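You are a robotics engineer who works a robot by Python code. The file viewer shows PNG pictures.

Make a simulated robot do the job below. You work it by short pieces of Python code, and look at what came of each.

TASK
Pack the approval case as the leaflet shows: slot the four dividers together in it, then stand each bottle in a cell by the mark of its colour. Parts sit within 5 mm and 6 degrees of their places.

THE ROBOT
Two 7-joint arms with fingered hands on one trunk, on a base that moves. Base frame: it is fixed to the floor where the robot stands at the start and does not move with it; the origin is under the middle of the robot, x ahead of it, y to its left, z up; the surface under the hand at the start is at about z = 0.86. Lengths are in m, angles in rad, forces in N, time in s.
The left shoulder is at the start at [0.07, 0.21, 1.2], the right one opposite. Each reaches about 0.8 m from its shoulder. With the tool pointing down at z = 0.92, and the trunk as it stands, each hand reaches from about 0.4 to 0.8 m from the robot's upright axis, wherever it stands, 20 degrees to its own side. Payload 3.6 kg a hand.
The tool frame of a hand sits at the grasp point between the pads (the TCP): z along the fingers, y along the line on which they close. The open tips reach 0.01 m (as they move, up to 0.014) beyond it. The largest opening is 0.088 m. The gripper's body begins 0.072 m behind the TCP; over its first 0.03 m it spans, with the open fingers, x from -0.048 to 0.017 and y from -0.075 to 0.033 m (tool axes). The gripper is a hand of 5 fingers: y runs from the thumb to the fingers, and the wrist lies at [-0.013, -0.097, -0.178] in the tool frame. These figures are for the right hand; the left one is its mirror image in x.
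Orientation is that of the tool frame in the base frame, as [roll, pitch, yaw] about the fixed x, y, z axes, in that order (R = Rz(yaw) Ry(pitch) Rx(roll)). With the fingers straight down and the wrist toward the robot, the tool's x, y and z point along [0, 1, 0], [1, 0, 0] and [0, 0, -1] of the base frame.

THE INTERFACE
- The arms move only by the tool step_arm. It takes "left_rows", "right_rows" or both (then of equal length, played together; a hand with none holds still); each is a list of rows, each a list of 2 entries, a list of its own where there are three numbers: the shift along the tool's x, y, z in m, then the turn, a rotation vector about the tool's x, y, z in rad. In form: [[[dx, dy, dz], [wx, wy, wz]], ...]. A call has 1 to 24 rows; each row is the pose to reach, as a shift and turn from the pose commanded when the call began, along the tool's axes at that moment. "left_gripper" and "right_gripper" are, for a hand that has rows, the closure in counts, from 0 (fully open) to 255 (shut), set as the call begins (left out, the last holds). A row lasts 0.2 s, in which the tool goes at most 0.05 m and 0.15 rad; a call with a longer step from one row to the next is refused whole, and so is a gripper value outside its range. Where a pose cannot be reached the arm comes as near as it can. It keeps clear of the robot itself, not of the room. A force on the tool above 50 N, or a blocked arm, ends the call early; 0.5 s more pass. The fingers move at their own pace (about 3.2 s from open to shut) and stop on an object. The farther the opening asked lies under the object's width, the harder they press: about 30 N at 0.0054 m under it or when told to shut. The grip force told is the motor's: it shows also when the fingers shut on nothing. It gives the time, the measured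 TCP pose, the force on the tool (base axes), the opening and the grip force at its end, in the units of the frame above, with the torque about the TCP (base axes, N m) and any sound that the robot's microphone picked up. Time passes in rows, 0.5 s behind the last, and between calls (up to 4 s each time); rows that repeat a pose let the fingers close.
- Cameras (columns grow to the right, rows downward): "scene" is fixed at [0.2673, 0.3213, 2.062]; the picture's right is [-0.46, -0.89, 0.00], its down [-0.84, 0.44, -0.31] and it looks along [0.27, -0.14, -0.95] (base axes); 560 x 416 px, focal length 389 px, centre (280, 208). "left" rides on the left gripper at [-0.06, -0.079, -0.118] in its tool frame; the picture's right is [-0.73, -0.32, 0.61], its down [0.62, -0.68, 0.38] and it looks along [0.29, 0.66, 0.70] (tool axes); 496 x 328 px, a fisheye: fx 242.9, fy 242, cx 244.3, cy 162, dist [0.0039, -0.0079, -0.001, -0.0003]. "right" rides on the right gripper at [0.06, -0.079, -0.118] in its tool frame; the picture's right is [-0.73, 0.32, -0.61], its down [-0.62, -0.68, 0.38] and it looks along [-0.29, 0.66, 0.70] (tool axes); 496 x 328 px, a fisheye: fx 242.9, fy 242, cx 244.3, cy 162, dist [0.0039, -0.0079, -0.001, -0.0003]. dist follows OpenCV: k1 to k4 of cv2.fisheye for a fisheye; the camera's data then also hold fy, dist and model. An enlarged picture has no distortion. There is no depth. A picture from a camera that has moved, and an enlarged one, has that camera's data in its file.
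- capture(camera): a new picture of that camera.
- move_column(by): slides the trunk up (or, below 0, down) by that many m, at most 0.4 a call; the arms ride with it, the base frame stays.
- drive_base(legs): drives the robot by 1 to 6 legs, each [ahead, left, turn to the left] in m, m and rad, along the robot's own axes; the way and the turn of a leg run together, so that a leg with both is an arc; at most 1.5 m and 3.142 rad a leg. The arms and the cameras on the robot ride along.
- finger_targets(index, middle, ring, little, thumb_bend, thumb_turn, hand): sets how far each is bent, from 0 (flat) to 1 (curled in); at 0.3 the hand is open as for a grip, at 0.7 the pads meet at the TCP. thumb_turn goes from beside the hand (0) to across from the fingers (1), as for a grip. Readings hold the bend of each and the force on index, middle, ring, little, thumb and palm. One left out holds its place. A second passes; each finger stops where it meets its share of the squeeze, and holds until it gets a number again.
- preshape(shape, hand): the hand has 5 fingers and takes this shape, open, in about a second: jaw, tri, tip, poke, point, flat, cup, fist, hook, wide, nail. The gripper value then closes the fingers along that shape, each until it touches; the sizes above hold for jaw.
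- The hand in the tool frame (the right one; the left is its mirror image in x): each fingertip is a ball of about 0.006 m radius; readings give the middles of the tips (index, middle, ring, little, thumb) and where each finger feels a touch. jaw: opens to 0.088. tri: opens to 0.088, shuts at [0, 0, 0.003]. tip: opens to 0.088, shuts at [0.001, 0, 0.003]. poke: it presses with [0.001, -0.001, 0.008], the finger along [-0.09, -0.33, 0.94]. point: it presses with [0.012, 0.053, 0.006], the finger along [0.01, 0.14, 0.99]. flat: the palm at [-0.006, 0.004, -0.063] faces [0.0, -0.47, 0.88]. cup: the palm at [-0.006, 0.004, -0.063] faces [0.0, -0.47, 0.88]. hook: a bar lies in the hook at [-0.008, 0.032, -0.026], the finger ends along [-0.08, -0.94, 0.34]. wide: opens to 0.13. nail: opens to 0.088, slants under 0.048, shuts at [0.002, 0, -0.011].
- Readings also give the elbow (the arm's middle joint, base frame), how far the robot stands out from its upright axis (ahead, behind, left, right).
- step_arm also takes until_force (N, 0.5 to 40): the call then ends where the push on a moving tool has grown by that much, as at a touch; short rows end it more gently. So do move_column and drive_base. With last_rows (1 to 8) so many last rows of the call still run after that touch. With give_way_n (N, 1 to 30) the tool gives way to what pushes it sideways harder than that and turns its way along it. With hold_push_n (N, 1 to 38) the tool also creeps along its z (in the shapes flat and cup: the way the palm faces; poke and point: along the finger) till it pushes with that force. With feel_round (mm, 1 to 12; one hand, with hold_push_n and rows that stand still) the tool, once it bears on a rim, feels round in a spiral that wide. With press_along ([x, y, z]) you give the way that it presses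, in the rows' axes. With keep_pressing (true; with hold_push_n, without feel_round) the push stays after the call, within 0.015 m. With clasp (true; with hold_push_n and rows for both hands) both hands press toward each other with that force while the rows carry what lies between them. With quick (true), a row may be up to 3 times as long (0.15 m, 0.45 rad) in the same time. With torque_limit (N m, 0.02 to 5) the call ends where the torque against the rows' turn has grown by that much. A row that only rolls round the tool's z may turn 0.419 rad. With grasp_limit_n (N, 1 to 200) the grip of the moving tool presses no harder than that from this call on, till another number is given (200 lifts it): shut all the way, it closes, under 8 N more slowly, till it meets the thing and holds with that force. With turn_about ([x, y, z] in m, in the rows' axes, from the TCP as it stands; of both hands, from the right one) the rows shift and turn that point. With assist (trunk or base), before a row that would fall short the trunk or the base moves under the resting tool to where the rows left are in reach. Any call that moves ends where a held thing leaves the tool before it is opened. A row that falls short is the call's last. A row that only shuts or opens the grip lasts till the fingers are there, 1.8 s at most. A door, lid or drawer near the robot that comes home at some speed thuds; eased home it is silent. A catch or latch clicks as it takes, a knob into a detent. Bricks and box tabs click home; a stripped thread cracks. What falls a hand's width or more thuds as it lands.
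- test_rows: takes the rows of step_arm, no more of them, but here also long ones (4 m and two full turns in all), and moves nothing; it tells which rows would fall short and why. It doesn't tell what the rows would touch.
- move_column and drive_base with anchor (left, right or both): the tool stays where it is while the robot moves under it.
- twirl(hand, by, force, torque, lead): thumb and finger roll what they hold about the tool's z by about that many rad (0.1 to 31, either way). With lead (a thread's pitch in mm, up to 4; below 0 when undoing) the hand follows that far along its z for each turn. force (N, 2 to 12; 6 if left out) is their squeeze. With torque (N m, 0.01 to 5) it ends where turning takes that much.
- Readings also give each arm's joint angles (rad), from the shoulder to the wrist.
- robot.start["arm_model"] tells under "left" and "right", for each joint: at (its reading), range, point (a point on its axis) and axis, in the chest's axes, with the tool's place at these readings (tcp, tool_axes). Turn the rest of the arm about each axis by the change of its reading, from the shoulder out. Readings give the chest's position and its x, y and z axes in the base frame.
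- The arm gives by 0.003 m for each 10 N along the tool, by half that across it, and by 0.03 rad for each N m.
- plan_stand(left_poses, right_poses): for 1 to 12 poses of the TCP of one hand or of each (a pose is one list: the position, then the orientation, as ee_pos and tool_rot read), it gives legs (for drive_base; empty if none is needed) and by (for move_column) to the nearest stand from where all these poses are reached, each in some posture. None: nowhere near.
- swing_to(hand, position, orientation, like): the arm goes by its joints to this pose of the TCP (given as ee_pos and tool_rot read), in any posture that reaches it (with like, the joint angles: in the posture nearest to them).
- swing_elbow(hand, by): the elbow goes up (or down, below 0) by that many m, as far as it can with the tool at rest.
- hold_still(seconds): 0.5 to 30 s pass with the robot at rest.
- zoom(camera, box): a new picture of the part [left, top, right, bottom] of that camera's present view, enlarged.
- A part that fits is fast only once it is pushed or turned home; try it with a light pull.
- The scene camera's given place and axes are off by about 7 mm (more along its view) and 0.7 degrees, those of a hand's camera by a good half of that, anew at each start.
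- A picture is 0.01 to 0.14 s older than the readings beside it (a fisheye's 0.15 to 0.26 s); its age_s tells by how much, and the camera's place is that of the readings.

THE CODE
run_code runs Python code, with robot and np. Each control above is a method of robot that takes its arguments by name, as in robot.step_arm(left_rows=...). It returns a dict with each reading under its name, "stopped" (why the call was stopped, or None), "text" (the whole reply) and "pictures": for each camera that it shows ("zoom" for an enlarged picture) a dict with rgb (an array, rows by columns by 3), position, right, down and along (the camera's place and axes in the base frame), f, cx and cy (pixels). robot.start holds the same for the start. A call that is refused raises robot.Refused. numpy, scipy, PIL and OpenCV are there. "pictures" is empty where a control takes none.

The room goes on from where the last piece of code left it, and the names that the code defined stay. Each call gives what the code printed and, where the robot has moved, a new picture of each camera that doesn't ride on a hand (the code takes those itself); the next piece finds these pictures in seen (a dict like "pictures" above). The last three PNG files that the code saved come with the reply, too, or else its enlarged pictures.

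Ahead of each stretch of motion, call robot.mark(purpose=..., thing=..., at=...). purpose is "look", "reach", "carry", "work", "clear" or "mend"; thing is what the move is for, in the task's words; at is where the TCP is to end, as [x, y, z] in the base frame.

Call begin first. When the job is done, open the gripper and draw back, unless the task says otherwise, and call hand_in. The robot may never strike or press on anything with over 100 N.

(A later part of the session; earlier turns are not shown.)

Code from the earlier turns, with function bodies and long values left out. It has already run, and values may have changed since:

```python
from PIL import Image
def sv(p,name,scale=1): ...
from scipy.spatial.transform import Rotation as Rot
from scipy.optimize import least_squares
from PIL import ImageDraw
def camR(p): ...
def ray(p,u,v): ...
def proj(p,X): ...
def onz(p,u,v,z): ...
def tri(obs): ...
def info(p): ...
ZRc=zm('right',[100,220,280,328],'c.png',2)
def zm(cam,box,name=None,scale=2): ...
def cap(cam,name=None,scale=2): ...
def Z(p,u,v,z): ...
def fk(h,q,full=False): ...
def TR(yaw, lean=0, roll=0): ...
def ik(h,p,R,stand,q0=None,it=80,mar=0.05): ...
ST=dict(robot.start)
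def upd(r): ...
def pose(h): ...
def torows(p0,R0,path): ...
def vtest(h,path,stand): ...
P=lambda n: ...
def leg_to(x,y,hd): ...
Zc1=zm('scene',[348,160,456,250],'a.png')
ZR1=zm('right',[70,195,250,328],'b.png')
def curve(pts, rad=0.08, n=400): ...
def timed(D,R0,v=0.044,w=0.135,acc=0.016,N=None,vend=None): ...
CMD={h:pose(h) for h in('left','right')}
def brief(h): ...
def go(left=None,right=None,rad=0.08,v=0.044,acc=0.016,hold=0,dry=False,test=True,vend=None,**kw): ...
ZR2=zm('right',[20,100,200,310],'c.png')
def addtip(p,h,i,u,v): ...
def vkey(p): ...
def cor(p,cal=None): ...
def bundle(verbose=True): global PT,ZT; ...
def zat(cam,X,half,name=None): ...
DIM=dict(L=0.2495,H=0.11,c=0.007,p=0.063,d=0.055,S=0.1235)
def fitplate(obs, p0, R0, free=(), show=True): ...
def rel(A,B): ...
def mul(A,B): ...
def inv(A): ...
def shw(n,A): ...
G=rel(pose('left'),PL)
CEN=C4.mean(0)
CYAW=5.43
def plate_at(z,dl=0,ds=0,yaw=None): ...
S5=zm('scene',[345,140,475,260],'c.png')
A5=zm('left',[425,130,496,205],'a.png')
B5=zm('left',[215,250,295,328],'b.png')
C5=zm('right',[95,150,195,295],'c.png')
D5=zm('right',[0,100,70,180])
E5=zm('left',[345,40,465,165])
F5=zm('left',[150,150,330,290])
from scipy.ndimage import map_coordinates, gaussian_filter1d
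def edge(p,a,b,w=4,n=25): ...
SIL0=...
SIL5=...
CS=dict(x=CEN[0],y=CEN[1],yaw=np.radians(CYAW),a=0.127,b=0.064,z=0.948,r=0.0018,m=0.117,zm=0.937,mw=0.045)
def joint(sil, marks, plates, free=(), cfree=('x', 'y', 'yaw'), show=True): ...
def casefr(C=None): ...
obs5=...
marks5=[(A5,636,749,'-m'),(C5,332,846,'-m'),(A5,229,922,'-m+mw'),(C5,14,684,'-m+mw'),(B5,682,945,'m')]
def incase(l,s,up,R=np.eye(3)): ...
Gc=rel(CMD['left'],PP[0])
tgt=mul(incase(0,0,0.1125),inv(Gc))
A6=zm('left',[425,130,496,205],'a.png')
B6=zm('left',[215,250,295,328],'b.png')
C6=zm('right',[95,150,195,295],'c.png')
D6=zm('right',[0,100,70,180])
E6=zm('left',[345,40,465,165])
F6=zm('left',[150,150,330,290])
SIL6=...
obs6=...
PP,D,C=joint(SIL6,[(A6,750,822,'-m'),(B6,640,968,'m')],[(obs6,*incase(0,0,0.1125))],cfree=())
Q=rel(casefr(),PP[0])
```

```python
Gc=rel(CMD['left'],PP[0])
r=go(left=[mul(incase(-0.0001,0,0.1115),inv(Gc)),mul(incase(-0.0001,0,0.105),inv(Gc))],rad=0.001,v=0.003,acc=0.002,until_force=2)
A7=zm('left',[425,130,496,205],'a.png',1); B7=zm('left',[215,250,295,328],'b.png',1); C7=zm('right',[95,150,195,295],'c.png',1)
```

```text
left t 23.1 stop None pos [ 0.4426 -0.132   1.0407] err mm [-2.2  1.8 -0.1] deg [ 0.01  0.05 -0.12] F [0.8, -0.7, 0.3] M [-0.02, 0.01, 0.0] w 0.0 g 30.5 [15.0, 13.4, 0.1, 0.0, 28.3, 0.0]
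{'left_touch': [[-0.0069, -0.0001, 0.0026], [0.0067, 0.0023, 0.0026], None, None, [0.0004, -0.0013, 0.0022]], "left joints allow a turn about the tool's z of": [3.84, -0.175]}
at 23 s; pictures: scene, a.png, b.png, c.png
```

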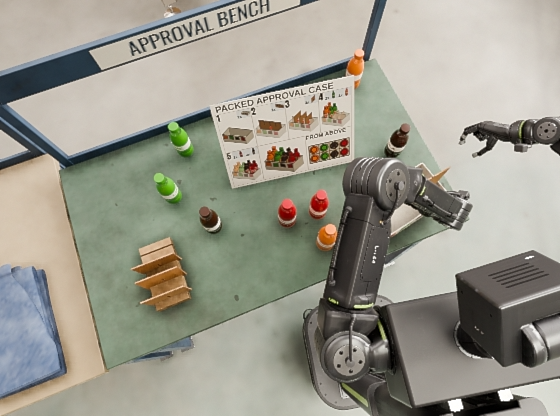

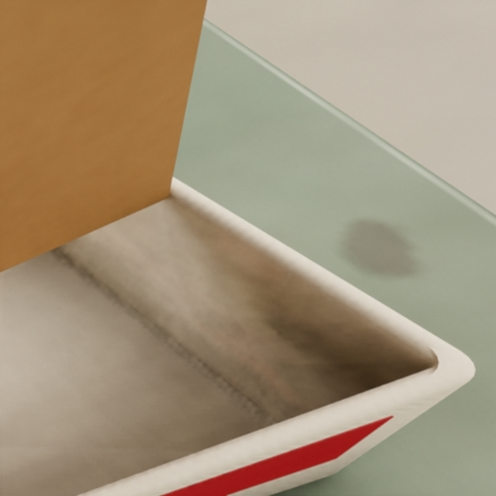

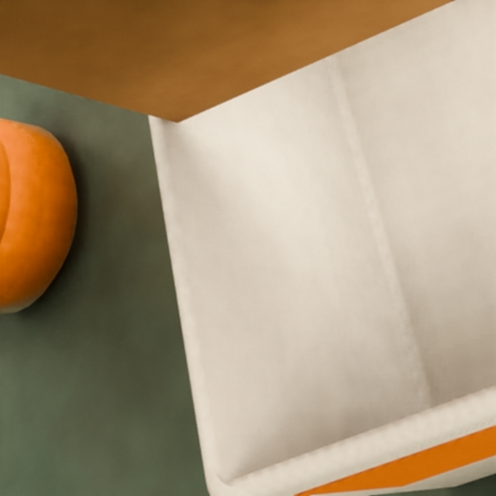

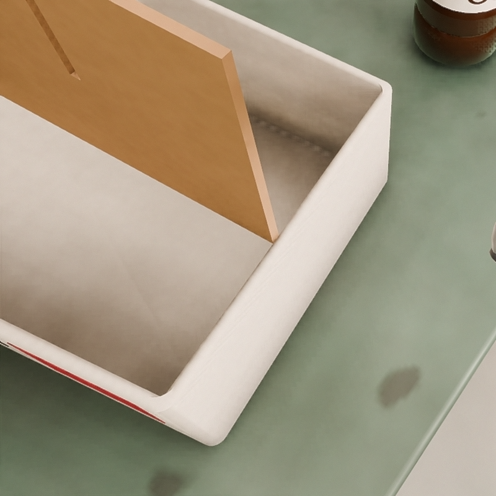

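```python
print(ST['left_fingertips'],ST['left_bend'])
D7=zm('right',[0,100,70,180]); E7=zm('left',[345,40,465,165]); F7=zm('left',[150,150,330,290])
def plate_edges(kind):
    L=DIM['L'] if kind=='L' else DIM['S']; H=DIM['H']; t=.0015; E=[]; p=DIM['p']
    top=[(-L/2,-p-.008),(-p+.008,-.008),(.008,p-.008),(p+.008,L/2)] if kind=='L' else [(-L/2,L/2)]
    bot=[(-L/2,L/2)] if kind=='L' else [(-L/2,-.009),(.009,L/2)]
    for sy in(-1,1):
        for a,b in top: E.append(((a,sy*t,0),(b,sy*t,0),(0,sy,0),(0,0,-1)))
        for a,b in bot: E.append(((a,sy*t,H),(b,sy*t,H),(0,sy,0),(0,0,1)))
        for sx in(-1,1): E.append(((sx*L/2,sy*t,0),(sx*L/2,sy*t,H),(0,sy,0),(sx,0,0)))
    return [tuple(np.array(x,float) for x in e) for e in E]
def brown(c): return (c[0]-c[1])/(c[0]+1)>0.135 and (c[0]-c[1])/(c[0]+1)<0.47 and c[1]>c[2]+3 and c[0]>45
def green(c): return c[1]>=c[0]-1 and c[1]>c[2]+3
def hidden(o,X,plates,skip,C):
    # occlusion by plates and case walls
    boxes=[(P_,np.array([-(DIM['L'] if k=='L' else DIM['S'])/2,-.0015,0]),np.array([(DIM['L'] if k=='L' else DIM['S'])/2,.0015,DIM['H']])) for i,(k,P_) in enumerate(plates) if i!=skip]
    if skip is not None:
        cf=casefr(C); a,b=C['a'],C['b']
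        for lo,hi in[((-a,-b-.002),(a,-b+.002)),((-a,b-.002),(a,b+.002)),((-a-.002,-b),(-a+.002,b)),((a-.002,-b),(a+.002,b))]: boxes.append((cf,np.r_[lo,-0.002],np.r_[hi,0.09]))
    Y=X+(o-X)/np.linalg.norm(o-X)*0.004
    for (p_,R_),lo,hi in boxes:
        oo=R_.T@(o-p_); d=R_.T@(Y-o)+1e-12; t1=(lo-oo)/d;t2=(hi-oo)/d
        if max(np.minimum(t1,t2).max(),0)<min(np.maximum(t1,t2).min(),1): return True
    return False
def search(q,qc,X,T,out,win,test):
    H,W=q['rgb'].shape[:2]
    if (X-qc['position'])@qc['along']<0.02: return None
    uv=proj(qc,[X,X+T*1e-3,X+out*1e-3]); t=uv[1]-uv[0]; t/=np.linalg.norm(t); n=np.array([-t[1],t[0]]); sc=(uv[2]-uv[0])@n
    if sc<0: n=-n; sc=-sc
    if not(4<uv[0,0]<W-4 and 4<uv[0,1]<H-4): return None
    w=max(win*1000*sc,2); oo=np.arange(-w-3.5,w+3.5,.25); pr=0
    for k in(-2,-1,0,1,2):
        xy=uv[0]+t*k+oo[:,None]*n-0.5
        pr=pr+np.array([map_coordinates(q['rgb'][:,:,c],[xy[:,1],xy[:,0]],order=1,mode='nearest',output=float) for c in range(3)])/5
    g=np.linalg.norm(gaussian_filter1d(pr,3,axis=1,order=1,mode='nearest'),axis=0)*4; best=None
    for i in range(12,len(oo)-12):
        if g[i]>=g[i-1] and g[i]>g[i+1] and g[i]>7 and test(pr[:,i-10],pr[:,i+10]):
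            sco=g[i]*np.exp(-(oo[i]/w)**2)
            if best is None or sco>best[0]: best=(sco,oo[i])
    return None if best is None else uv[0]+n*best[1]
def autofit(pics,plates,wins=(0.006,0.003,0.0012,0.0008),cfree=(),name='a.png',pri=None,vsig=0.002):
    plates=list(plates); views=sorted({vkey(q) for q in pics}); nv=len(views); npl=len(plates); P0=[P_ for _,P_ in plates]
    x=np.zeros(6*(nv+npl)+len(cfree)); pri=pri or [(.02,.2)]*npl
    def un(x):
        C=dict(CS); C.update({k:CS[k]+x[6*(nv+npl)+j] for j,k in enumerate(cfree)})
        return x[:6*nv].reshape(nv,6),[(k,(P_[0]+e[:3],P_[1]@Rot.from_rotvec(e[3:]).as_matrix())) for (k,_),P_,e in zip(plates,P0,x[6*nv:6*(nv+npl)].reshape(npl,6))],C
    def axes(C):
        Rc=TR(np.degrees(C['yaw'])); c=np.array([C['x'],C['y'],C['z']]); l,s=Rc[:,0],Rc[:,1]
        return [(c+s*C['b'],l,C['a'],s),(c-s*C['b'],l,C['a'],-s),(c+l*C['a'],s,C['b'],l),(c-l*C['a'],s,C['b'],-l)]
    def camv(q,vo):
        qc=cor(q); v=vo[views.index(vkey(q))]; qc['position']=qc['position']+v[:3]; qc['right'],qc['down'],qc['along']=(Rot.from_rotvec(v[3:]).as_matrix()@camR(qc)).T; return qc
    for win in wins:
        vo,PL,C=un(x); M=[]; dots=[]
        for j,q in enumerate(pics):
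            qc=camv(q,vo); o=qc['position']; q0=cor(q); v=views.index(vkey(q))
            for i,(k,(p_,R_)) in enumerate(PL):
                for a,b,n1,n2 in plate_edges(k):
                    ln=np.linalg.norm(b-a); T=R_@(b-a)/ln; mid=p_+R_@(a+b)/2; u=(o-mid)/np.linalg.norm(o-mid); v1,v2=u@R_@n1,u@R_@n2
                    crease=v1>0.12 and v2>0.12 and n2[2]<0 and win<0.002
                    if (v1>0)==(v2>0) and not crease: continue
                    for s in np.arange(0.003,ln-0.002,0.004):
                        Xm=a+(b-a)*s/ln; X=p_+R_@Xm; out=np.cross(T,X-o); out/=np.linalg.norm(out)
                        out*=np.sign(out@R_@(n2-n1)) if crease else np.sign(out@R_@(n1+n2))
                        if hidden(o,X,PL,i,C): continue
                        if crease: test=lambda ci,co:brown(ci) and co.sum()>ci.sum()+50
                        elif n2[2]<0 and v2>0: test=lambda ci,co:brown(ci) and(not brown(co) or (win<0.004 and ci.sum()>co.sum()+60))
                        else: test=lambda ci,co:brown(ci) and (not brown(co) or (ci[0]-ci[2])/ci[0]>(co[0]-co[2])/co[0]+0.22)
                        uv=search(q,qc,X,T,out,win,test)
                        if uv is not None: M.append((v,i,*ray(q0,*uv),Xm,(b-a)/ln)); dots.append((j,uv))
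            for i,(c,T,hl,nrm) in enumerate(axes(C)):
                outer=(o-c)@nrm<0
                for s in np.arange(-hl+0.008,hl-0.008,0.005):
                    X=c+T*s; out=np.cross(T,X-o); out/=np.linalg.norm(out); out*=np.sign(out[2]); X=X+out*C['r']
                    if hidden(o,X,PL,None,C): continue
                    test=(lambda ci,co:ci.min()>110 and not green(ci) and not brown(ci) and green(co) and co.sum()<ci.sum()-40) if outer else (lambda ci,co:ci.min()>130 and not brown(ci) and co.sum()<ci.sum()-70 and co[0]>co[2]+12)
                    uv=search(q,qc,X,T,out,min(win,0.004),test)
                    if uv is not None: M.append((v,-1-i,*ray(q0,*uv),np.zeros(3),np.zeros(3))); dots.append((j,uv))
        vi=np.array([m[0] for m in M]); oi=np.array([m[1] for m in M]); O,Dd,Xm,Tm=[np.array([m[k] for m in M]) for k in(2,3,4,5)]
        vs=np.array([[1e-5]*6 if k[0]=='scene' else [vsig]*3+[2*vsig]*3 for k in views]); ps=np.array([[a]*3+[b]*3 for a,b in pri]).reshape(-1,6)
        def res(x,det=False):
            vo,PL,C=un(x); o=O+vo[vi,:3]; d=Rot.from_rotvec(vo[vi,3:]).apply(Dd); X=np.zeros_like(o);T=X.copy()
            for i,(k,(p_,R_)) in enumerate(PL): m=oi==i; X[m]=p_+Xm[m]@R_.T; T[m]=Tm[m]@R_.T
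            for i,(c,t,_,_) in enumerate(axes(C)): m=oi==-1-i; X[m]=c;T[m]=t
            n=np.cross(d,T); n/=np.linalg.norm(n,axis=1)[:,None]; n[oi<0]*=np.sign(n[oi<0,2:3])
            e=((o-X)*n).sum(1)-(oi<0)*C['r']
            return e if det else np.r_[e/0.0003,(vo/vs).ravel(),x[6*nv:6*(nv+npl)]/ps.ravel(),x[6*(nv+npl):]/0.02]
        x=least_squares(res,x,x_scale=0.01,loss='cauchy' if win<0.004 else 'soft_l1',f_scale=max(1.5,win/0.002)).x
    vo,PL,C=un(x); e=res(x,True); ims=[]
    for j,q in enumerate(pics):
        im=Image.fromarray(q['rgb']).copy(); dr=ImageDraw.Draw(im); qc=camv(q,vo)
        for (jj,uv),ee in zip(dots,e):
            if jj==j: dr.ellipse([uv[0]-1.5,uv[1]-1.5,uv[0]+1,uv[1]+1],fill=(0,0,255) if abs(ee)<0.0004 else (255,0,0))
        for k,(p_,R_) in PL:
            L=DIM['L'] if k=='L' else DIM['S']
            for sx in(-1,1):
                for sy in(-1,1):
                    for z in(0,DIM['H']):
                        X=p_+R_@[sx*L/2,sy*.0015,z]
                        if (X-qc['position'])@qc['along']>0.02: u,v=proj(qc,X)[0]; dr.line([u-4,v,u+4,v],fill=(0,255,255)); dr.line([u,v-4,u,v+4],fill=(0,255,255))
        ims.append(im)
    if name: tile(ims,name)
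    print('n',{int(i):int(((oi==i)&(abs(e)<.0004)).sum()) for i in np.unique(oi)},'out',int((abs(e)>.0004).sum()),[(k[0],np.round(v*1000,1)) for k,v in zip(views,vo) if k[0]!='scene'],{k:round(float(C[k]-CS[k])*1000,1) for k in cfree})
    for k,P_ in PL:
        Q=rel(casefr(C),P_); L=DIM['L'] if k=='L' else DIM['S']
        print(k,'top',np.round(Q[0]*1000,1),'rot',np.round(np.degrees(Rot.from_matrix(Q[1]@(np.eye(3) if k=='L' else RZ90.T)).as_rotvec()),2),'low corners',[np.round((Q[0]+Q[1]@[sx*L/2,0,DIM['H']])*1000,1) for sx in(1,-1)])
    return [P_ for _,P_ in PL],C
def tile(ims,name,nc=3):
    ims=[Image.fromarray(i['rgb']) if isinstance(i,dict) else i for i in ims]; nc=min(nc,len(ims)) if len(ims)!=4 else 2
    w=max(i.width for i in ims);h=max(i.height for i in ims); o=Image.new('RGB',(w*nc,h*-(-len(ims)//nc)))
    for j,i in enumerate(ims): o.paste(i,(j%nc*w,j//nc*h))
    o.save(name)
RZ90=Rot.from_euler('z',90,degrees=True).as_matrix()
PP,C=autofit([A7,B7,C7,D7,E7,F7],[('L',incase(0,-0.001,0.105,Rot.from_euler('z',1.5,degrees=True).as_matrix()))])
```

```text
[[-0.0068, 0.003, 0.0044], [0.0069, 0.0062, 0.0031], [0.022, -0.0033, -0.0548], [0.0313, -0.004, -0.0601], [0.0008, -0.0048, 0.0019]] [0.7, 0.7, 1.0, 1.0, 0.71, 1.0]
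n {-4: 40, -3: 21, -2: 48, -1: 16, 0: 370} out 2 [('left', array([-2. , -1.1,  1.2,  1.9, -0.5,  0.4])), ('right', array([ 1.3,  1. ,  0.6, -3.9,  0. ,  0.7]))] {}
L top [   0.2   -0.5 -106.6] rot [ 1.13 -0.49  3.04] low corners [array([123.6,   3.9,   4.5]), array([-125. ,   -9.3,    2.2])]
at 23 s; pictures: a.png
```

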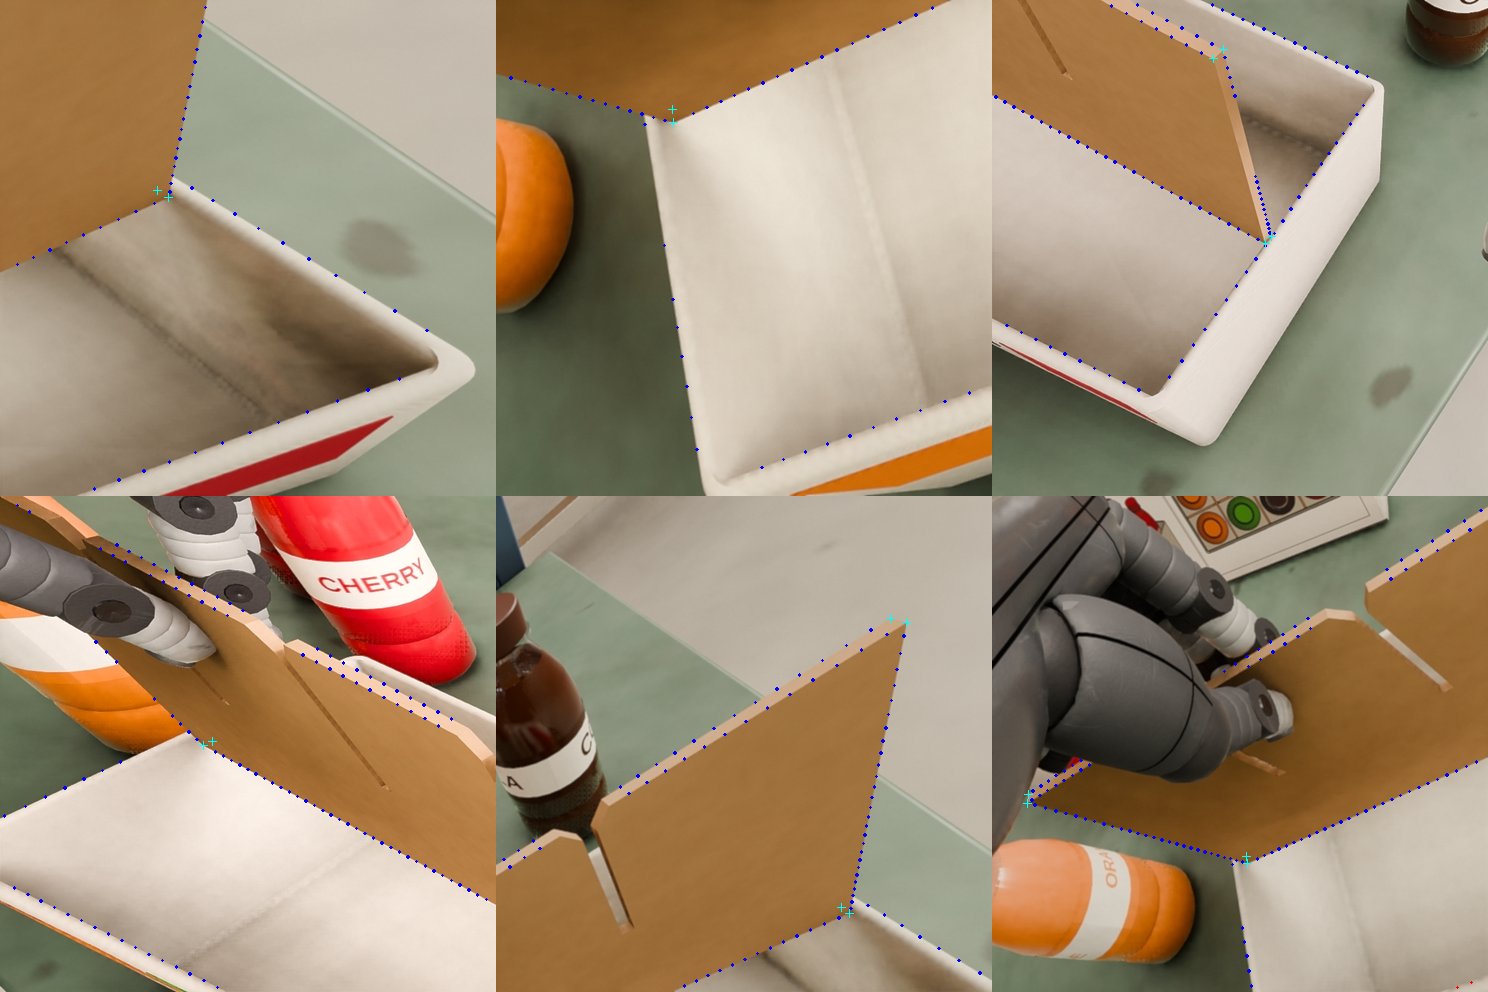

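```python
Gc=rel(CMD['left'],PP[0]); shw('G',Gc)
r=go(left=[mul(incase(0,0,0.095),inv(Gc)),mul(incase(0,0,0.031),inv(Gc))],rad=0.004,v=0.006,acc=0.004,until_force=3)
print(ST['left_fingertips'],ST['left_joint angles'])
def shots():
    return [zm('left',[400,110,496,230]),zm('left',[190,220,320,328]),zm('right',[80,150,195,295]),zm('right',[0,90,100,200]),zm('left',[345,40,465,165]),zm('left',[150,150,330,290])]
PP,C=autofit(shots(),[('L',mul(CMD['left'],Gc))])
```

```text
G [-37.6  -5.1 -15.1] mm [7.68 0.24 8.76] deg
left t 26.6 stop None pos [ 0.4411 -0.1329  0.9655] err mm [-2.5  0.9 -0.1] deg [ 0.01  0.04 -0.1 ] F [-0.5, 0.0, -0.1] M [0.01, 0.0, 0.01] w 0.0 g 29.9 [15.6, 14.2, 0.0, 0.0, 29.8, 0.1]
{'left_touch': [[-0.0073, 0.0003, 0.0031], [0.0084, 0.0022, 0.0031], None, None, [0.0004, -0.0015, 0.0016]], "left joints allow a turn about the tool's z of": [4.014, 0.0]}
[[-0.0068, 0.003, 0.0044], [0.0084, 0.0048, 0.003], [0.022, -0.0033, -0.0548], [0.0313, -0.004, -0.0601], [0.0008, -0.0048, 0.0019]] [1.796, -0.396, -2.314, 1.676, 1.281, -1.401, 2.705]
n {-4: 40, -3: 9, -2: 92, -1: 43, 0: 395} out 9 [('left', array([-1. , -0.1,  2.2, -4.8, -1.4, -1.7])), ('right', array([ 1.2,  0.3,  0.5, -2.7, -0.2,  0.6]))] {}
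L top [  1.2   1.5 -32.2] rot [ 0.61 -0.15 -1.26] low corners [array([125.3,  -2.4,  78.1]), array([-123.6,    3.1,   77.5])]
at 27 s; pictures: scene, a.png
```

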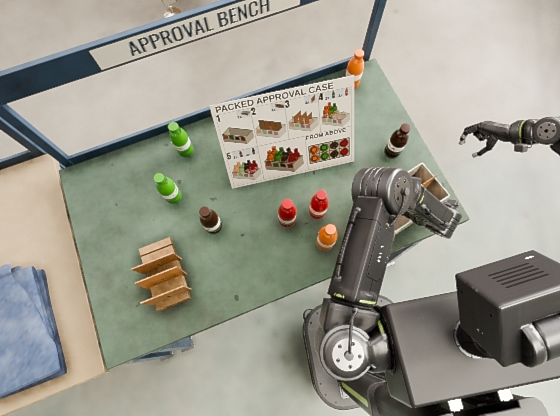

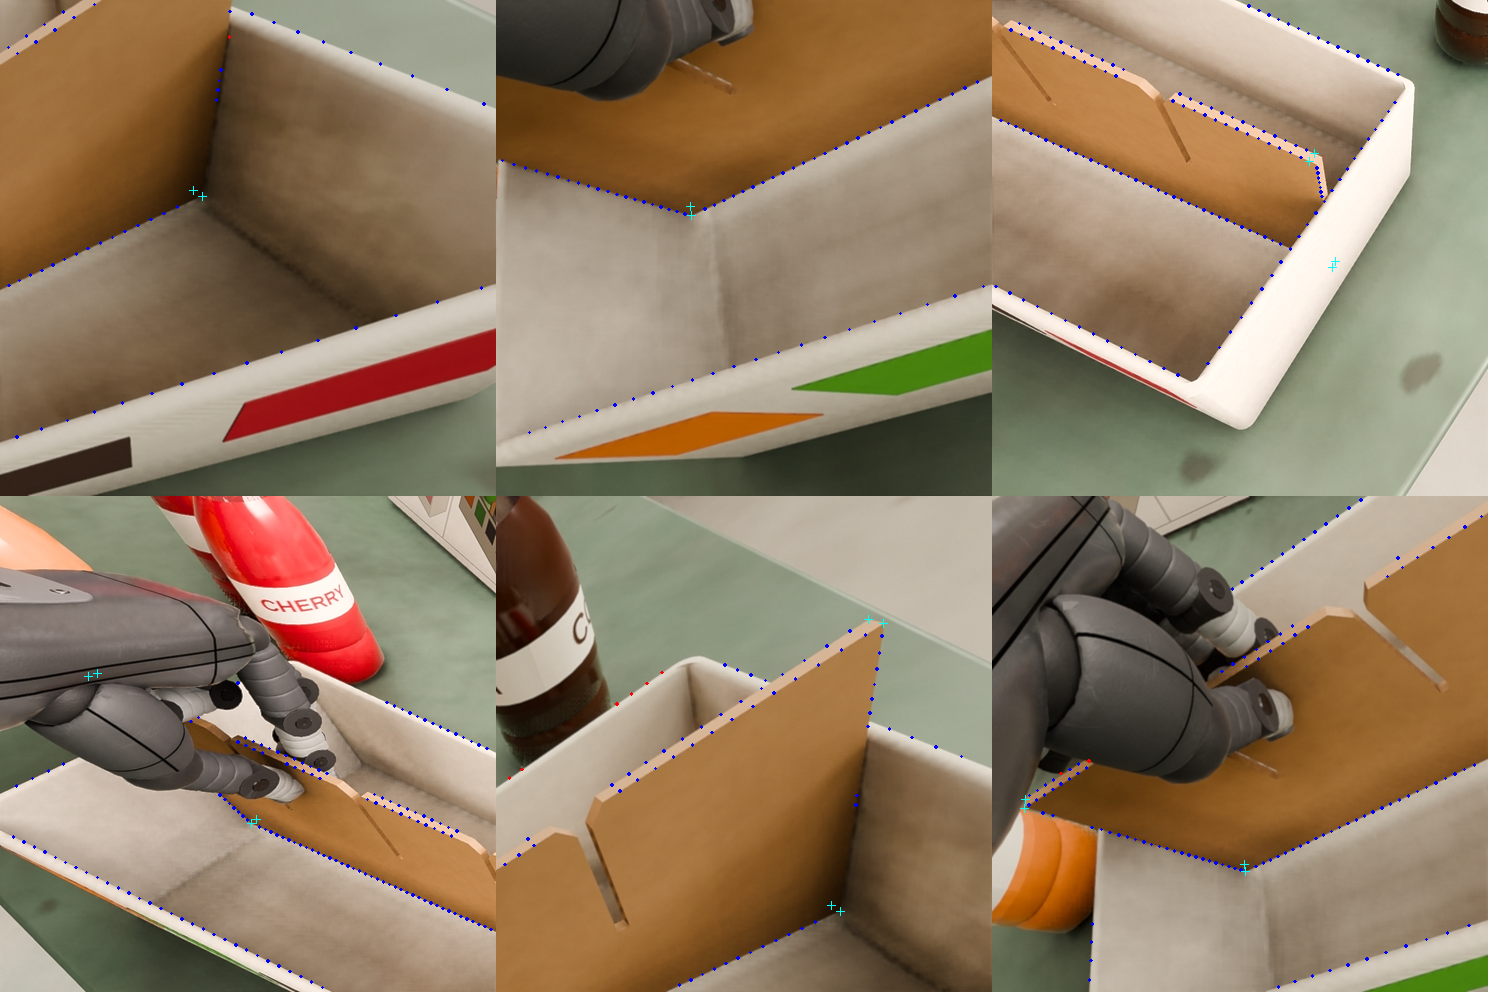

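```python
Gc=rel(CMD['left'],PP[0]); shw('G',Gc)
r=go(left=[mul(incase(0,0,0.030),inv(Gc)),mul(incase(0,0,0.021),inv(Gc))],rad=0.001,v=0.002,acc=0.002,until_force=2.5)
print(ST['left_fingertips'],ST['left_joint angles'])
PP,C=autofit(shots(),[('L',incase(0,0,0.025))],name=None)
hold=mul(incase(-0.097,0,0.014),(np.zeros(3),TR(0).T@TR(0,0,25)))
go(right=[(hold[0]+[0.002,-0.02,0.05],hold[1]),hold],rad=0.03,dry=True)
print(cor(cap('left'))['position'],hold[0]+hold[1]@[0.06,-0.079,-0.118])
```

```text
G [-36.7  -3.3 -16. ] mm [8.29 0.22 7.5 ] deg
left t 28.3 stop stopped in row 6 (left hand): the force on the tool changed by as much as was asked; the commanded pose now lies on the row's line, as far along as the tool got pos [ 0.4417 -0.1336  0.9591] err mm [0. 0. 0.] deg [0. 0. 0.] F [0.3, 0.1, 0.9] M [-0.01, 0.04, 0.02] w 0.0 g 30.4 [16.3, 13.8, 0.0, 0.0, 30.2, 0.0]
{'left_touch': [[-0.0068, 0.0003, 0.0029], [0.0074, 0.0013, 0.0028], None, None, [-0.0005, -0.0022, 0.002]], "left joints allow a turn about the tool's z of": [4.014, 0.0], 'stopped in row 6 (left hand)': "the force on the tool changed by as much as was asked; the commanded pose now lies on the row's line, as far along as the tool got"}
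[[-0.0077, 0.0035, 0.0032], [0.0084, 0.0048, 0.003], [0.022, -0.0033, -0.0548], [0.0313, -0.004, -0.0601], [0.0008, -0.0048, 0.0019]] [1.778, -0.41, -2.33, 1.663, 1.26, -1.401, 2.705]
n {-4: 38, -3: 6, -2: 93, -1: 44, 0: 399} out 2 [('left', array([-2.2, -1.7, -1. ,  3.4, -4.8,  0.5])), ('right', array([ 0.1,  1. ,  0.1, -1.3, -3.4,  1.2]))] {}
L top [ -0.7  -1.3 -23.8] rot [-0.23 -0.05 -0.48] low corners [array([123.7,  -1.9,  86.3]), array([-125.3,    0.2,   86.1])]
rows 6 ok
[ 0.3592 -0.2167  1.0721] [ 0.3761 -0.2714  1.0957]
at 28 s; pictures: scene, 116_zoom.png, 117_zoom.png, 118_zoom.png
```

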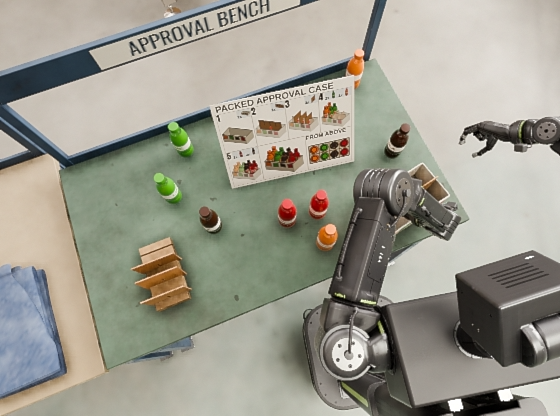

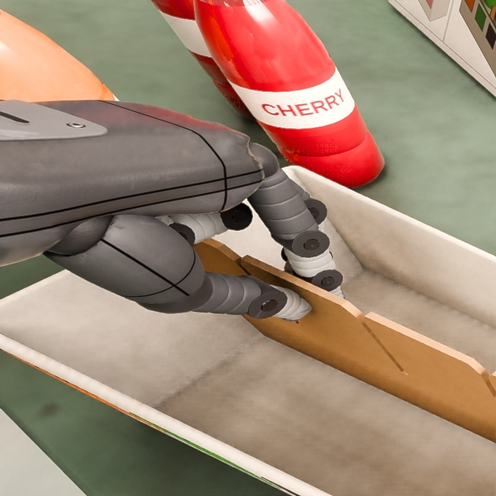

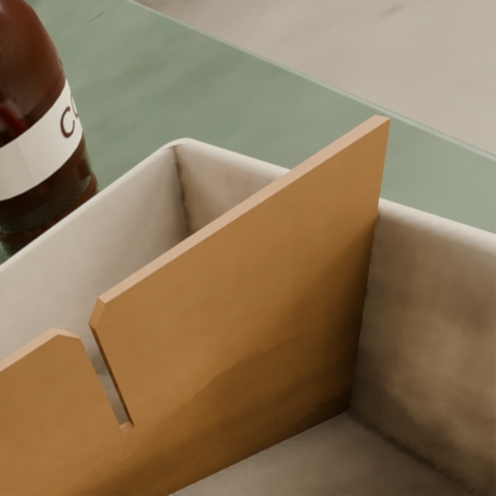

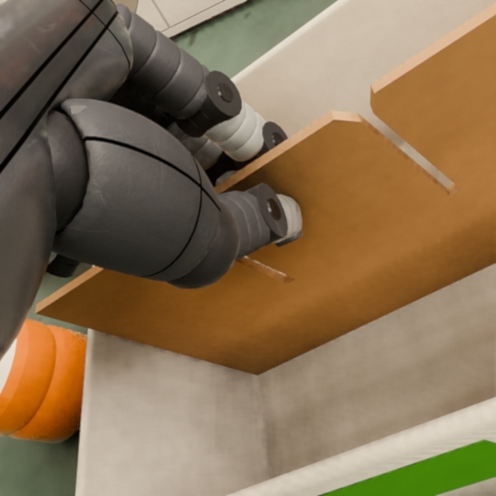

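```python
PLong=PP[0]
hold=mul(incase(-0.098,0.001,0.013),(np.zeros(3),TR(0).T@TR(0,0,29)))
robot.mark(purpose='reach',thing='long divider',at=list(hold[0]))
r=go(right=[(hold[0]+[0.002,-0.02,0.045],hold[1]),hold],rad=0.03,acc=0.008,vend=0.004,right_gripper=190)
print(ST['right_fingertips'])
a=zm('right',[170,150,300,270]); b=zm('left',[345,40,465,165]); tile([a,b,cap('right')],'a.png')
shw('plate in right',rel(pose('right'),mul(PLong,(np.array([-0.098,0,0.011]),np.eye(3)))))
```

```text
right t 31.6 stop None pos [ 0.4542 -0.2714  0.9642] err mm [-2.1 -2.1  1.8] deg [ 0.01 -0.23  0.07] F [0.2, 0.0, -0.5] M [-0.01, 0.02, 0.01] w 0.0216 g 0.1 [0.0, 0.1, 0.0, 0.0, 0.1, 0.0]
{'left_touch': [[-0.0068, -0.0008, 0.003], [0.0079, 0.0025, 0.0026], None, None, [0.0001, -0.0018, 0.0018]], "right joints allow a turn about the tool's z of": [0.0, 0.0]}
[[0.008, 0.0162, 0.0041], [-0.0078, 0.017, 0.0031], [-0.0204, -0.0058, -0.0471], [-0.0308, -0.0057, -0.0524], [-0.0003, -0.018, 0.0029]]
plate in right [0.2 0.9 2.3] mm [  0.1  -29.04  -0.4 ] deg
at 32 s; pictures: scene, a.png
```

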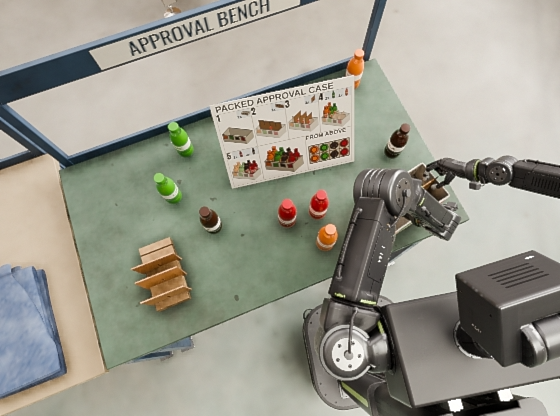

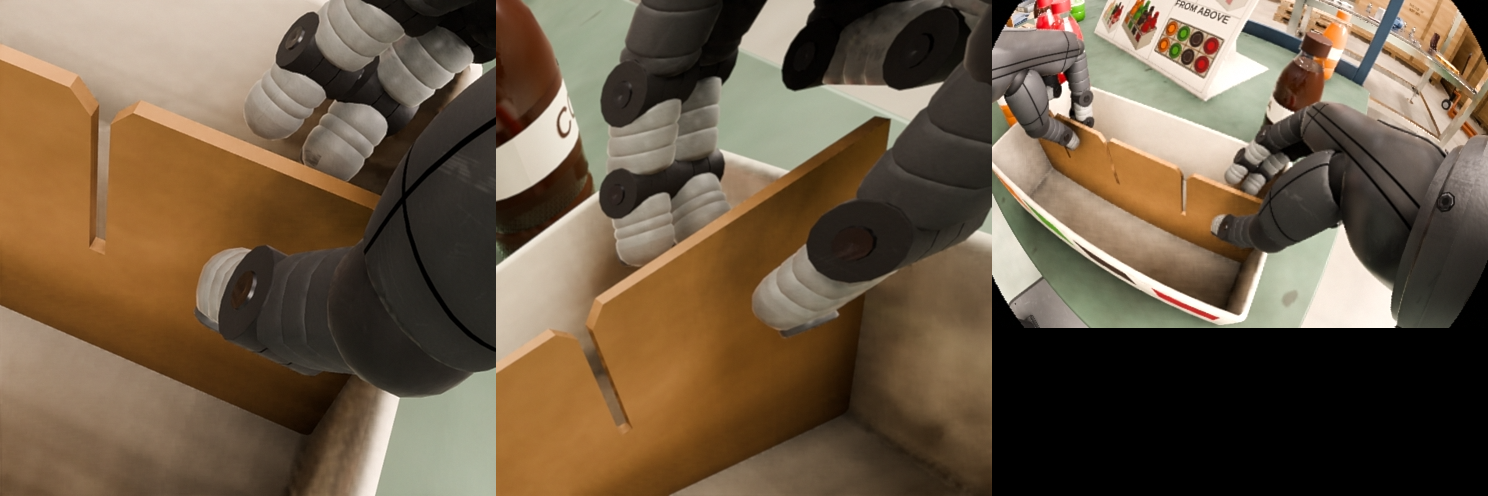

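```python
import inspect
_ls=least_squares
def autofit2(pics,plates,**kw):
    global least_squares,TRUE
    last={}
    def spy(*a,**k):
        s=_ls(*a,**k); last['x']=s.x; return s
    least_squares=spy
    try: out=autofit(pics,plates,**kw)
    finally: least_squares=_ls
    views=sorted({vkey(q) for q in pics}); TRUE={}
    for i,k in enumerate(views):
        if k[0]=='scene': continue
        v=last['x'][6*i:6*i+6]; c=cor([q for q in pics if vkey(q)==k][0])['position']; p_,R_=pose(k[0]); Rv=Rot.from_rotvec(v[3:]).as_matrix()
        TRUE[k[0]]=(c+v[:3]+Rv@(p_-c),Rv@R_)
    return out
pics=[zm('left',[400,110,496,230]),zm('left',[170,220,320,328]),b,a,zm('right',[20,90,170,250]),zm('right',[130,200,290,328])]
PP,C=autofit2(pics,[('L',PLong)],name='a.png'); PLong=PP[0]
shw('plate in right',rel(TRUE['right'],mul(PLong,(np.array([-0.098,0,0.011]),np.eye(3)))))
Image.open('a.png').resize((744,496)).save('a.png')
```

```text
n {-4: 16, -3: 8, -2: 86, -1: 15, 0: 310} out 0 [('left', array([-1.7, -1.7, -0.9,  3.2, -3.9,  0.8])), ('right', array([-0.8, -0.4,  0.1, -2.1, -2.4, -0.4]))] {}
L top [ -0.7  -1.2 -23.9] rot [-0.06 -0.06 -0.22] low corners [array([123.7,  -1.6,  86.3]), array([-125.3,   -0.7,   86. ])]
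plate in right [0.6 1.  2.7] mm [  0.33 -28.92  -0.09] deg
at 32 s; pictures: a.png
```

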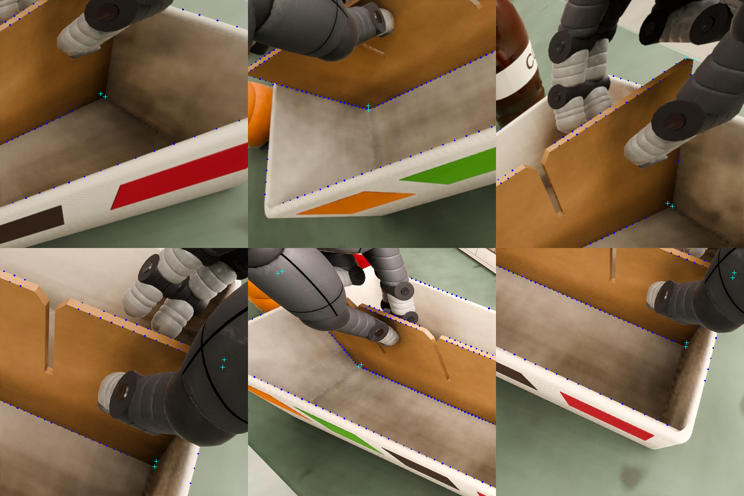

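```python
t=mul(CMD['right'],(np.array([0,0.0018,0]),np.eye(3)))
robot.mark(purpose='work',thing='long divider (steady it)',at=list(t[0]))
r=go(right=[t],right_gripper=240,hold=2)
print(ST['right_fingertips'])
a=zm('right',[170,150,300,270]); b=zm('left',[345,40,465,165]); tile([a,b],'a.png')
```

```text
right t 32.7 stop None pos [ 0.455  -0.269   0.9639] err mm [-3.1  0.1  1.5] deg [ 0.07 -0.17 -0.02] F [-0.9, -0.4, 0.1] M [0.0, 0.0, -0.02] w 0.0047 g 0.0 [0.0, 0.0, 0.0, 0.1, 0.0, 0.1]
{'left_mean force': [0.21, -0.14, 0.15], 'left_touch': [[-0.0072, -0.0003, 0.0028], [0.007, 0.0023, 0.0032], None, None, [0.0, -0.002, 0.0017]], 'right_mean force': [-0.07, -0.1, -0.12], "right joints allow a turn about the tool's z of": [0.0, 0.0]}
[[0.0069, 0.0079, 0.0029], [-0.0089, 0.0089, 0.0034], [-0.0204, -0.0058, -0.0471], [-0.0308, -0.0057, -0.0524], [0.001, -0.0085, 0.0029]]
at 33 s; pictures: scene, a.png
```

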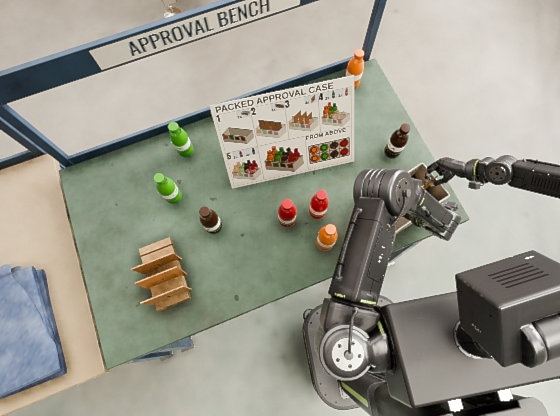

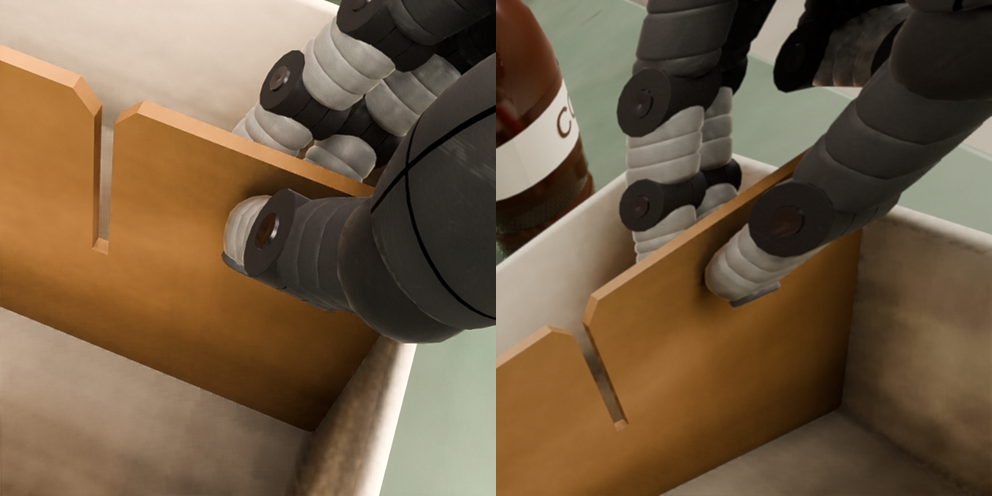

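```python
def grip(h,c,**kw):
    r=upd(robot.step_arm(**{h+'_rows':[[[0,0,0],[0,0,0]]],h+'_gripper':c},**kw)); brief(h); return r
robot.mark(purpose='clear',thing='long divider',at=list(CMD['left'][0]+[0,0,0.1]))
r=grip('left',190)
sD=np.array([np.cos(np.radians(84.5)),np.sin(np.radians(84.5)),0])
SC={'s3':(PT['s3TL']+PT['s3TR'])/2,'s2':(PT['s2TL']+PT['s2TR'])/2,'s1':(PT['s1TL']+PT['s1TR'])/2}; print(SC)
p0,R0_=CMD['left']; g3=np.r_[SC['s3'][:2],0.964]
path=[(p0+[0,0.004,0.14],R0_),([0.56,0.2,1.11],TR(-5,4)),(g3+[0,0,0.12],TR(-5.5)),(g3+[0,0,0.04],TR(-5.5))]
go(left=path+[(g3,TR(-5.5))],rad=[0.07,0.2,0.06,0.01],dry=True)
pics=[zm('right',[170,150,300,270]),zm('right',[20,90,170,250]),zm('right',[130,200,290,328]),zm('left',[400,110,496,230]),zm('left',[170,220,320,328])]
PP,C=autofit2(pics,[('L',PLong)],name='a.png'); PLong=PP[0]
Image.open('a.png').resize((744,496)).save('a.png')
```

```text
left t 34.6 stop None pos [ 0.4415 -0.1336  0.9592] err mm [-0.2  0.   0.1] deg [0. 0. 0.] F [-0.9, 0.2, -1.1] M [-0.02, 0.01, 0.01] w 0.0228 g 0.1 [0.0, 0.0, 0.1, 0.1, 0.1, 0.1]
{'s3': array([0.5181, 0.5775, 0.9764]), 's2': array([0.5762, 0.5723, 0.9758]), 's1': array([0.6184, 0.5685, 0.9752])}
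rows 24 left hand would fall short: row 11, 12, 13, 14 (row 11: joint 3, 4 at its end (1 is at the shoulder); short by 0.034 m and 0.017 rad; another posture of the arm reaches the last pose; with assist the robot looks for a place from which the rows are in reach)
left fingertips at the last pose, as now bent (base frame): [[0.536, 0.567, 0.96], [0.538, 0.583, 0.961], [0.516, 0.598, 1.011], [0.516, 0.608, 1.017], [0.502, 0.578, 0.962]]
n {-4: 16, -3: 6, -2: 86, -1: 15, 0: 256} out 0 [('left', array([-1.6, -1.2, -0.7,  1.3, -4. ,  0.3])), ('right', array([-0. , -0.1,  0.6, -2.7, -2.9, -1.2]))] {}
L top [  0.1  -1.4 -24.1] rot [-1.18 -0.14 -2.05] low corners [array([124.3,  -3.6,  86.3]), array([-124.5,    5.3,   85.6])]
at 35 s; pictures: scene, a.png
```

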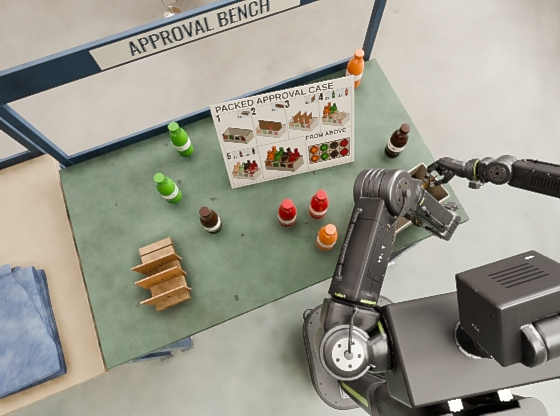

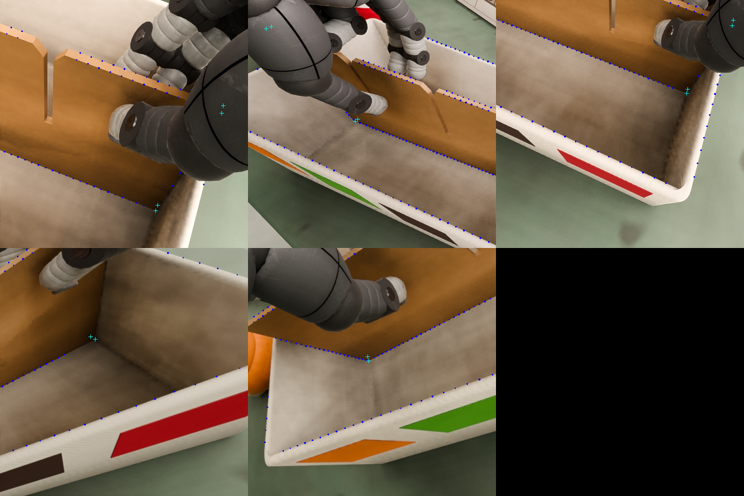

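```python
path=[(p0+[0,0.004,0.14],R0_),([0.62,0.2,1.11],TR(-12,2)),(g3+[0,0,0.12],TR(-5.5)),(g3+[0,0,0.04],TR(-5.5))]
go(left=path+[(g3,TR(-5.5))],rad=[0.07,0.2,0.06,0.01],dry=True)
robot.mark(purpose='reach',thing='cross divider',at=list(g3))
r=go(left=path,rad=[0.07,0.2,0.06]); print(ST['left_joint angles'])
DIM['S']=0.123
def rackfit(k):
    pics=[zm('left',[200,140,400,310]),zm('left',[270,130,400,260])]
    PP,C=autofit2(pics,[('S',(SC[k],TR(-5.4)))],name='a.png',vsig=1e-4,pri=[(0.005,0.05)])
    shw('in tool',rel(pose('left'),PP[0])); return PP[0]
Ps=rackfit('s3')
```

```text
rows 25 ok
left t 40.7 stop None pos [0.5213 0.5779 1.0056] err mm [3.2 0.4 1.6] deg [ 0.09 -0.22 -0.39] F [0.0, 0.5, 0.5] M [0.04, -0.02, -0.01] w 0.0227 g 0.0 [0.0, 0.0, 0.0, 0.0, 0.1, 0.0]
{"left joints allow a turn about the tool's z of": [1.222, -1.396]}
[2.053, 2.215, -2.077, 1.714, 1.447, -0.874, -0.291]
n {0: 153} out 3 [('left', array([-0., -0., -0., -0.,  0.,  0.]))] {}
S top [739.  143.9 -27.1] rot [ -1.57  -1.68 -79.04] low corners [array([798.8, 159.6,  82.7]), array([678.1, 136.2,  82.9])]
in tool [-0.7 -2.9 29.1] mm [-1.91  0.02 -0.43] deg
at 41 s; pictures: scene, a.png
```

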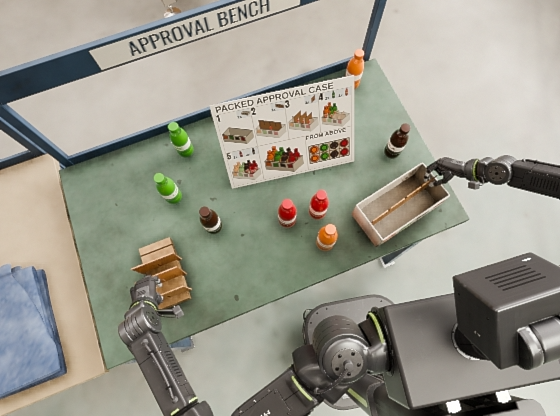

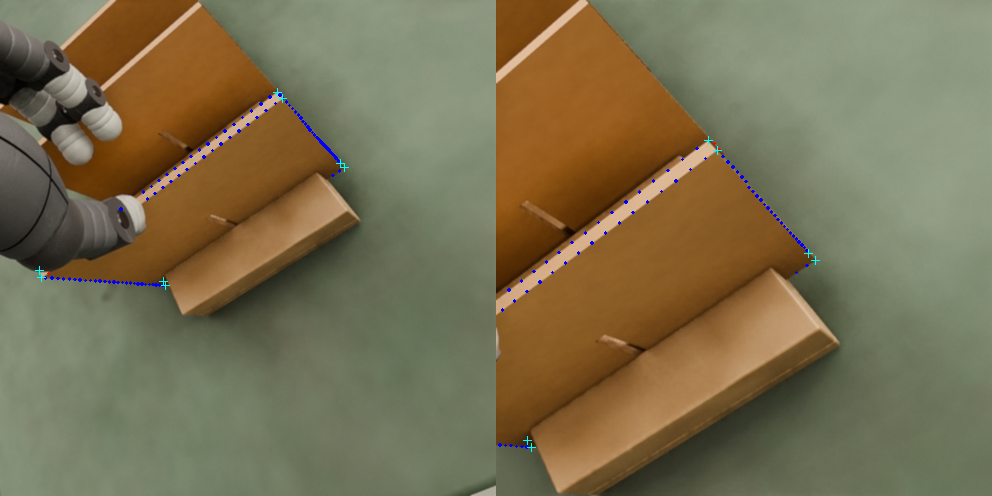

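```python
def pick_short(Ps,c=252):
    d=Ps[0]-pose('left')[0]; t=(CMD['left'][0]+d+[0,0,-0.011],CMD['left'][1])
    robot.mark(purpose='reach',thing='cross divider',at=list(t[0]))
    go(left=[t],left_gripper=205); r=grip('left',c); print(ST['left_fingertips'],r.get('left_touch'))
    return t
t=pick_short(Ps)
if ST['left_finger forces'][4]>5:
    robot.mark(purpose='carry',thing='cross divider',at=list(incase(0.063,0,0.013)[0]))
    go(left=[(t[0]+[0,0,0.13],t[1])],acc=0.007); print(ST['left_fingertips'])
    pics=[zm('left',[170,130,400,310]),zm('left',[260,110,400,260]),zm('left',[270,200,350,280]),zm('scene',[100,240,200,320])]
    PP,C=autofit2(pics,[('S',mul(pose('left'),(np.array([0,0,-0.011]),Rot.from_rotvec([0.05,0,0.03]).as_matrix())))],wins=(0.01,0.006,0.003,0.0012,0.0008),name='a.png',vsig=0.0007)
    Gs=rel(TRUE['left'],PP[0]); shw('in tool',Gs)
```

```text
left t 41.7 stop None pos [0.518  0.5764 0.9644] err mm [ 2.7 -0.8  0.5] deg [ 0.03 -0.27 -0.28] F [-0.4, 0.0, 0.6] M [-0.02, -0.06, -0.02] w 0.0138 g 0.1 [0.0, 0.1, 0.1, 0.0, 0.1, 0.0]
{"left joints allow a turn about the tool's z of": [1.047, -1.571]}
left t 43.5 stop None pos [0.518  0.5763 0.9643] err mm [ 2.7 -0.9  0.4] deg [ 0.02 -0.38 -0.28] F [1.1, 0.6, -0.2] M [-0.01, -0.06, 0.06] w 0.0 g 30.3 [18.2, 13.5, 0.0, 0.0, 31.1, 0.0]
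[[-0.0081, 0.0046, 0.0036], [0.0082, 0.0035, 0.003], [0.0203, -0.0063, -0.0521], [0.0308, -0.0073, -0.0561], [0.0002, -0.0046, 0.0034]] [[-0.0075, 0.0013, 0.003], [0.0086, 0.0013, 0.0023], None, None, [-0.0001, -0.0029, 0.0022]]
left t 45.8 stop None pos [0.5167 0.5744 1.0938] err mm [ 1.4 -2.8 -0.1] deg [ 0.03 -0.27 -0.28] F [-0.4, 0.8, -0.3] M [0.0, 0.02, -0.02] w 0.0 g 30.0 [15.6, 14.6, 0.0, 0.0, 30.1, 0.1]
{'left_touch': [[-0.0084, 0.0008, 0.0037], [0.0083, 0.0034, 0.0037], None, None, [-0.0001, -0.0009, 0.0029]], "left joints allow a turn about the tool's z of": [1.047, -3.142]}
[[-0.0081, 0.0046, 0.0036], [0.0085, 0.006, 0.0032], [0.0203, -0.0048, -0.055], [0.0312, -0.0055, -0.0582], [0.0014, -0.0043, 0.0016]]
n {0: 252} out 11 [('left', array([-0.6,  0.4, -0.2,  2.2, -2.2,  1.1]))] {}
S top [ 739.9  145.2 -157.9] rot [  2.84   2.37 -72.02] low corners [array([798.8, 157.5, -47.2]), array([681.8, 119.6, -49. ])]
in tool [  3.8   3.1 -13.3] mm [ 3.76 -0.86  6.76] deg
at 46 s; pictures: scene, a.png
```

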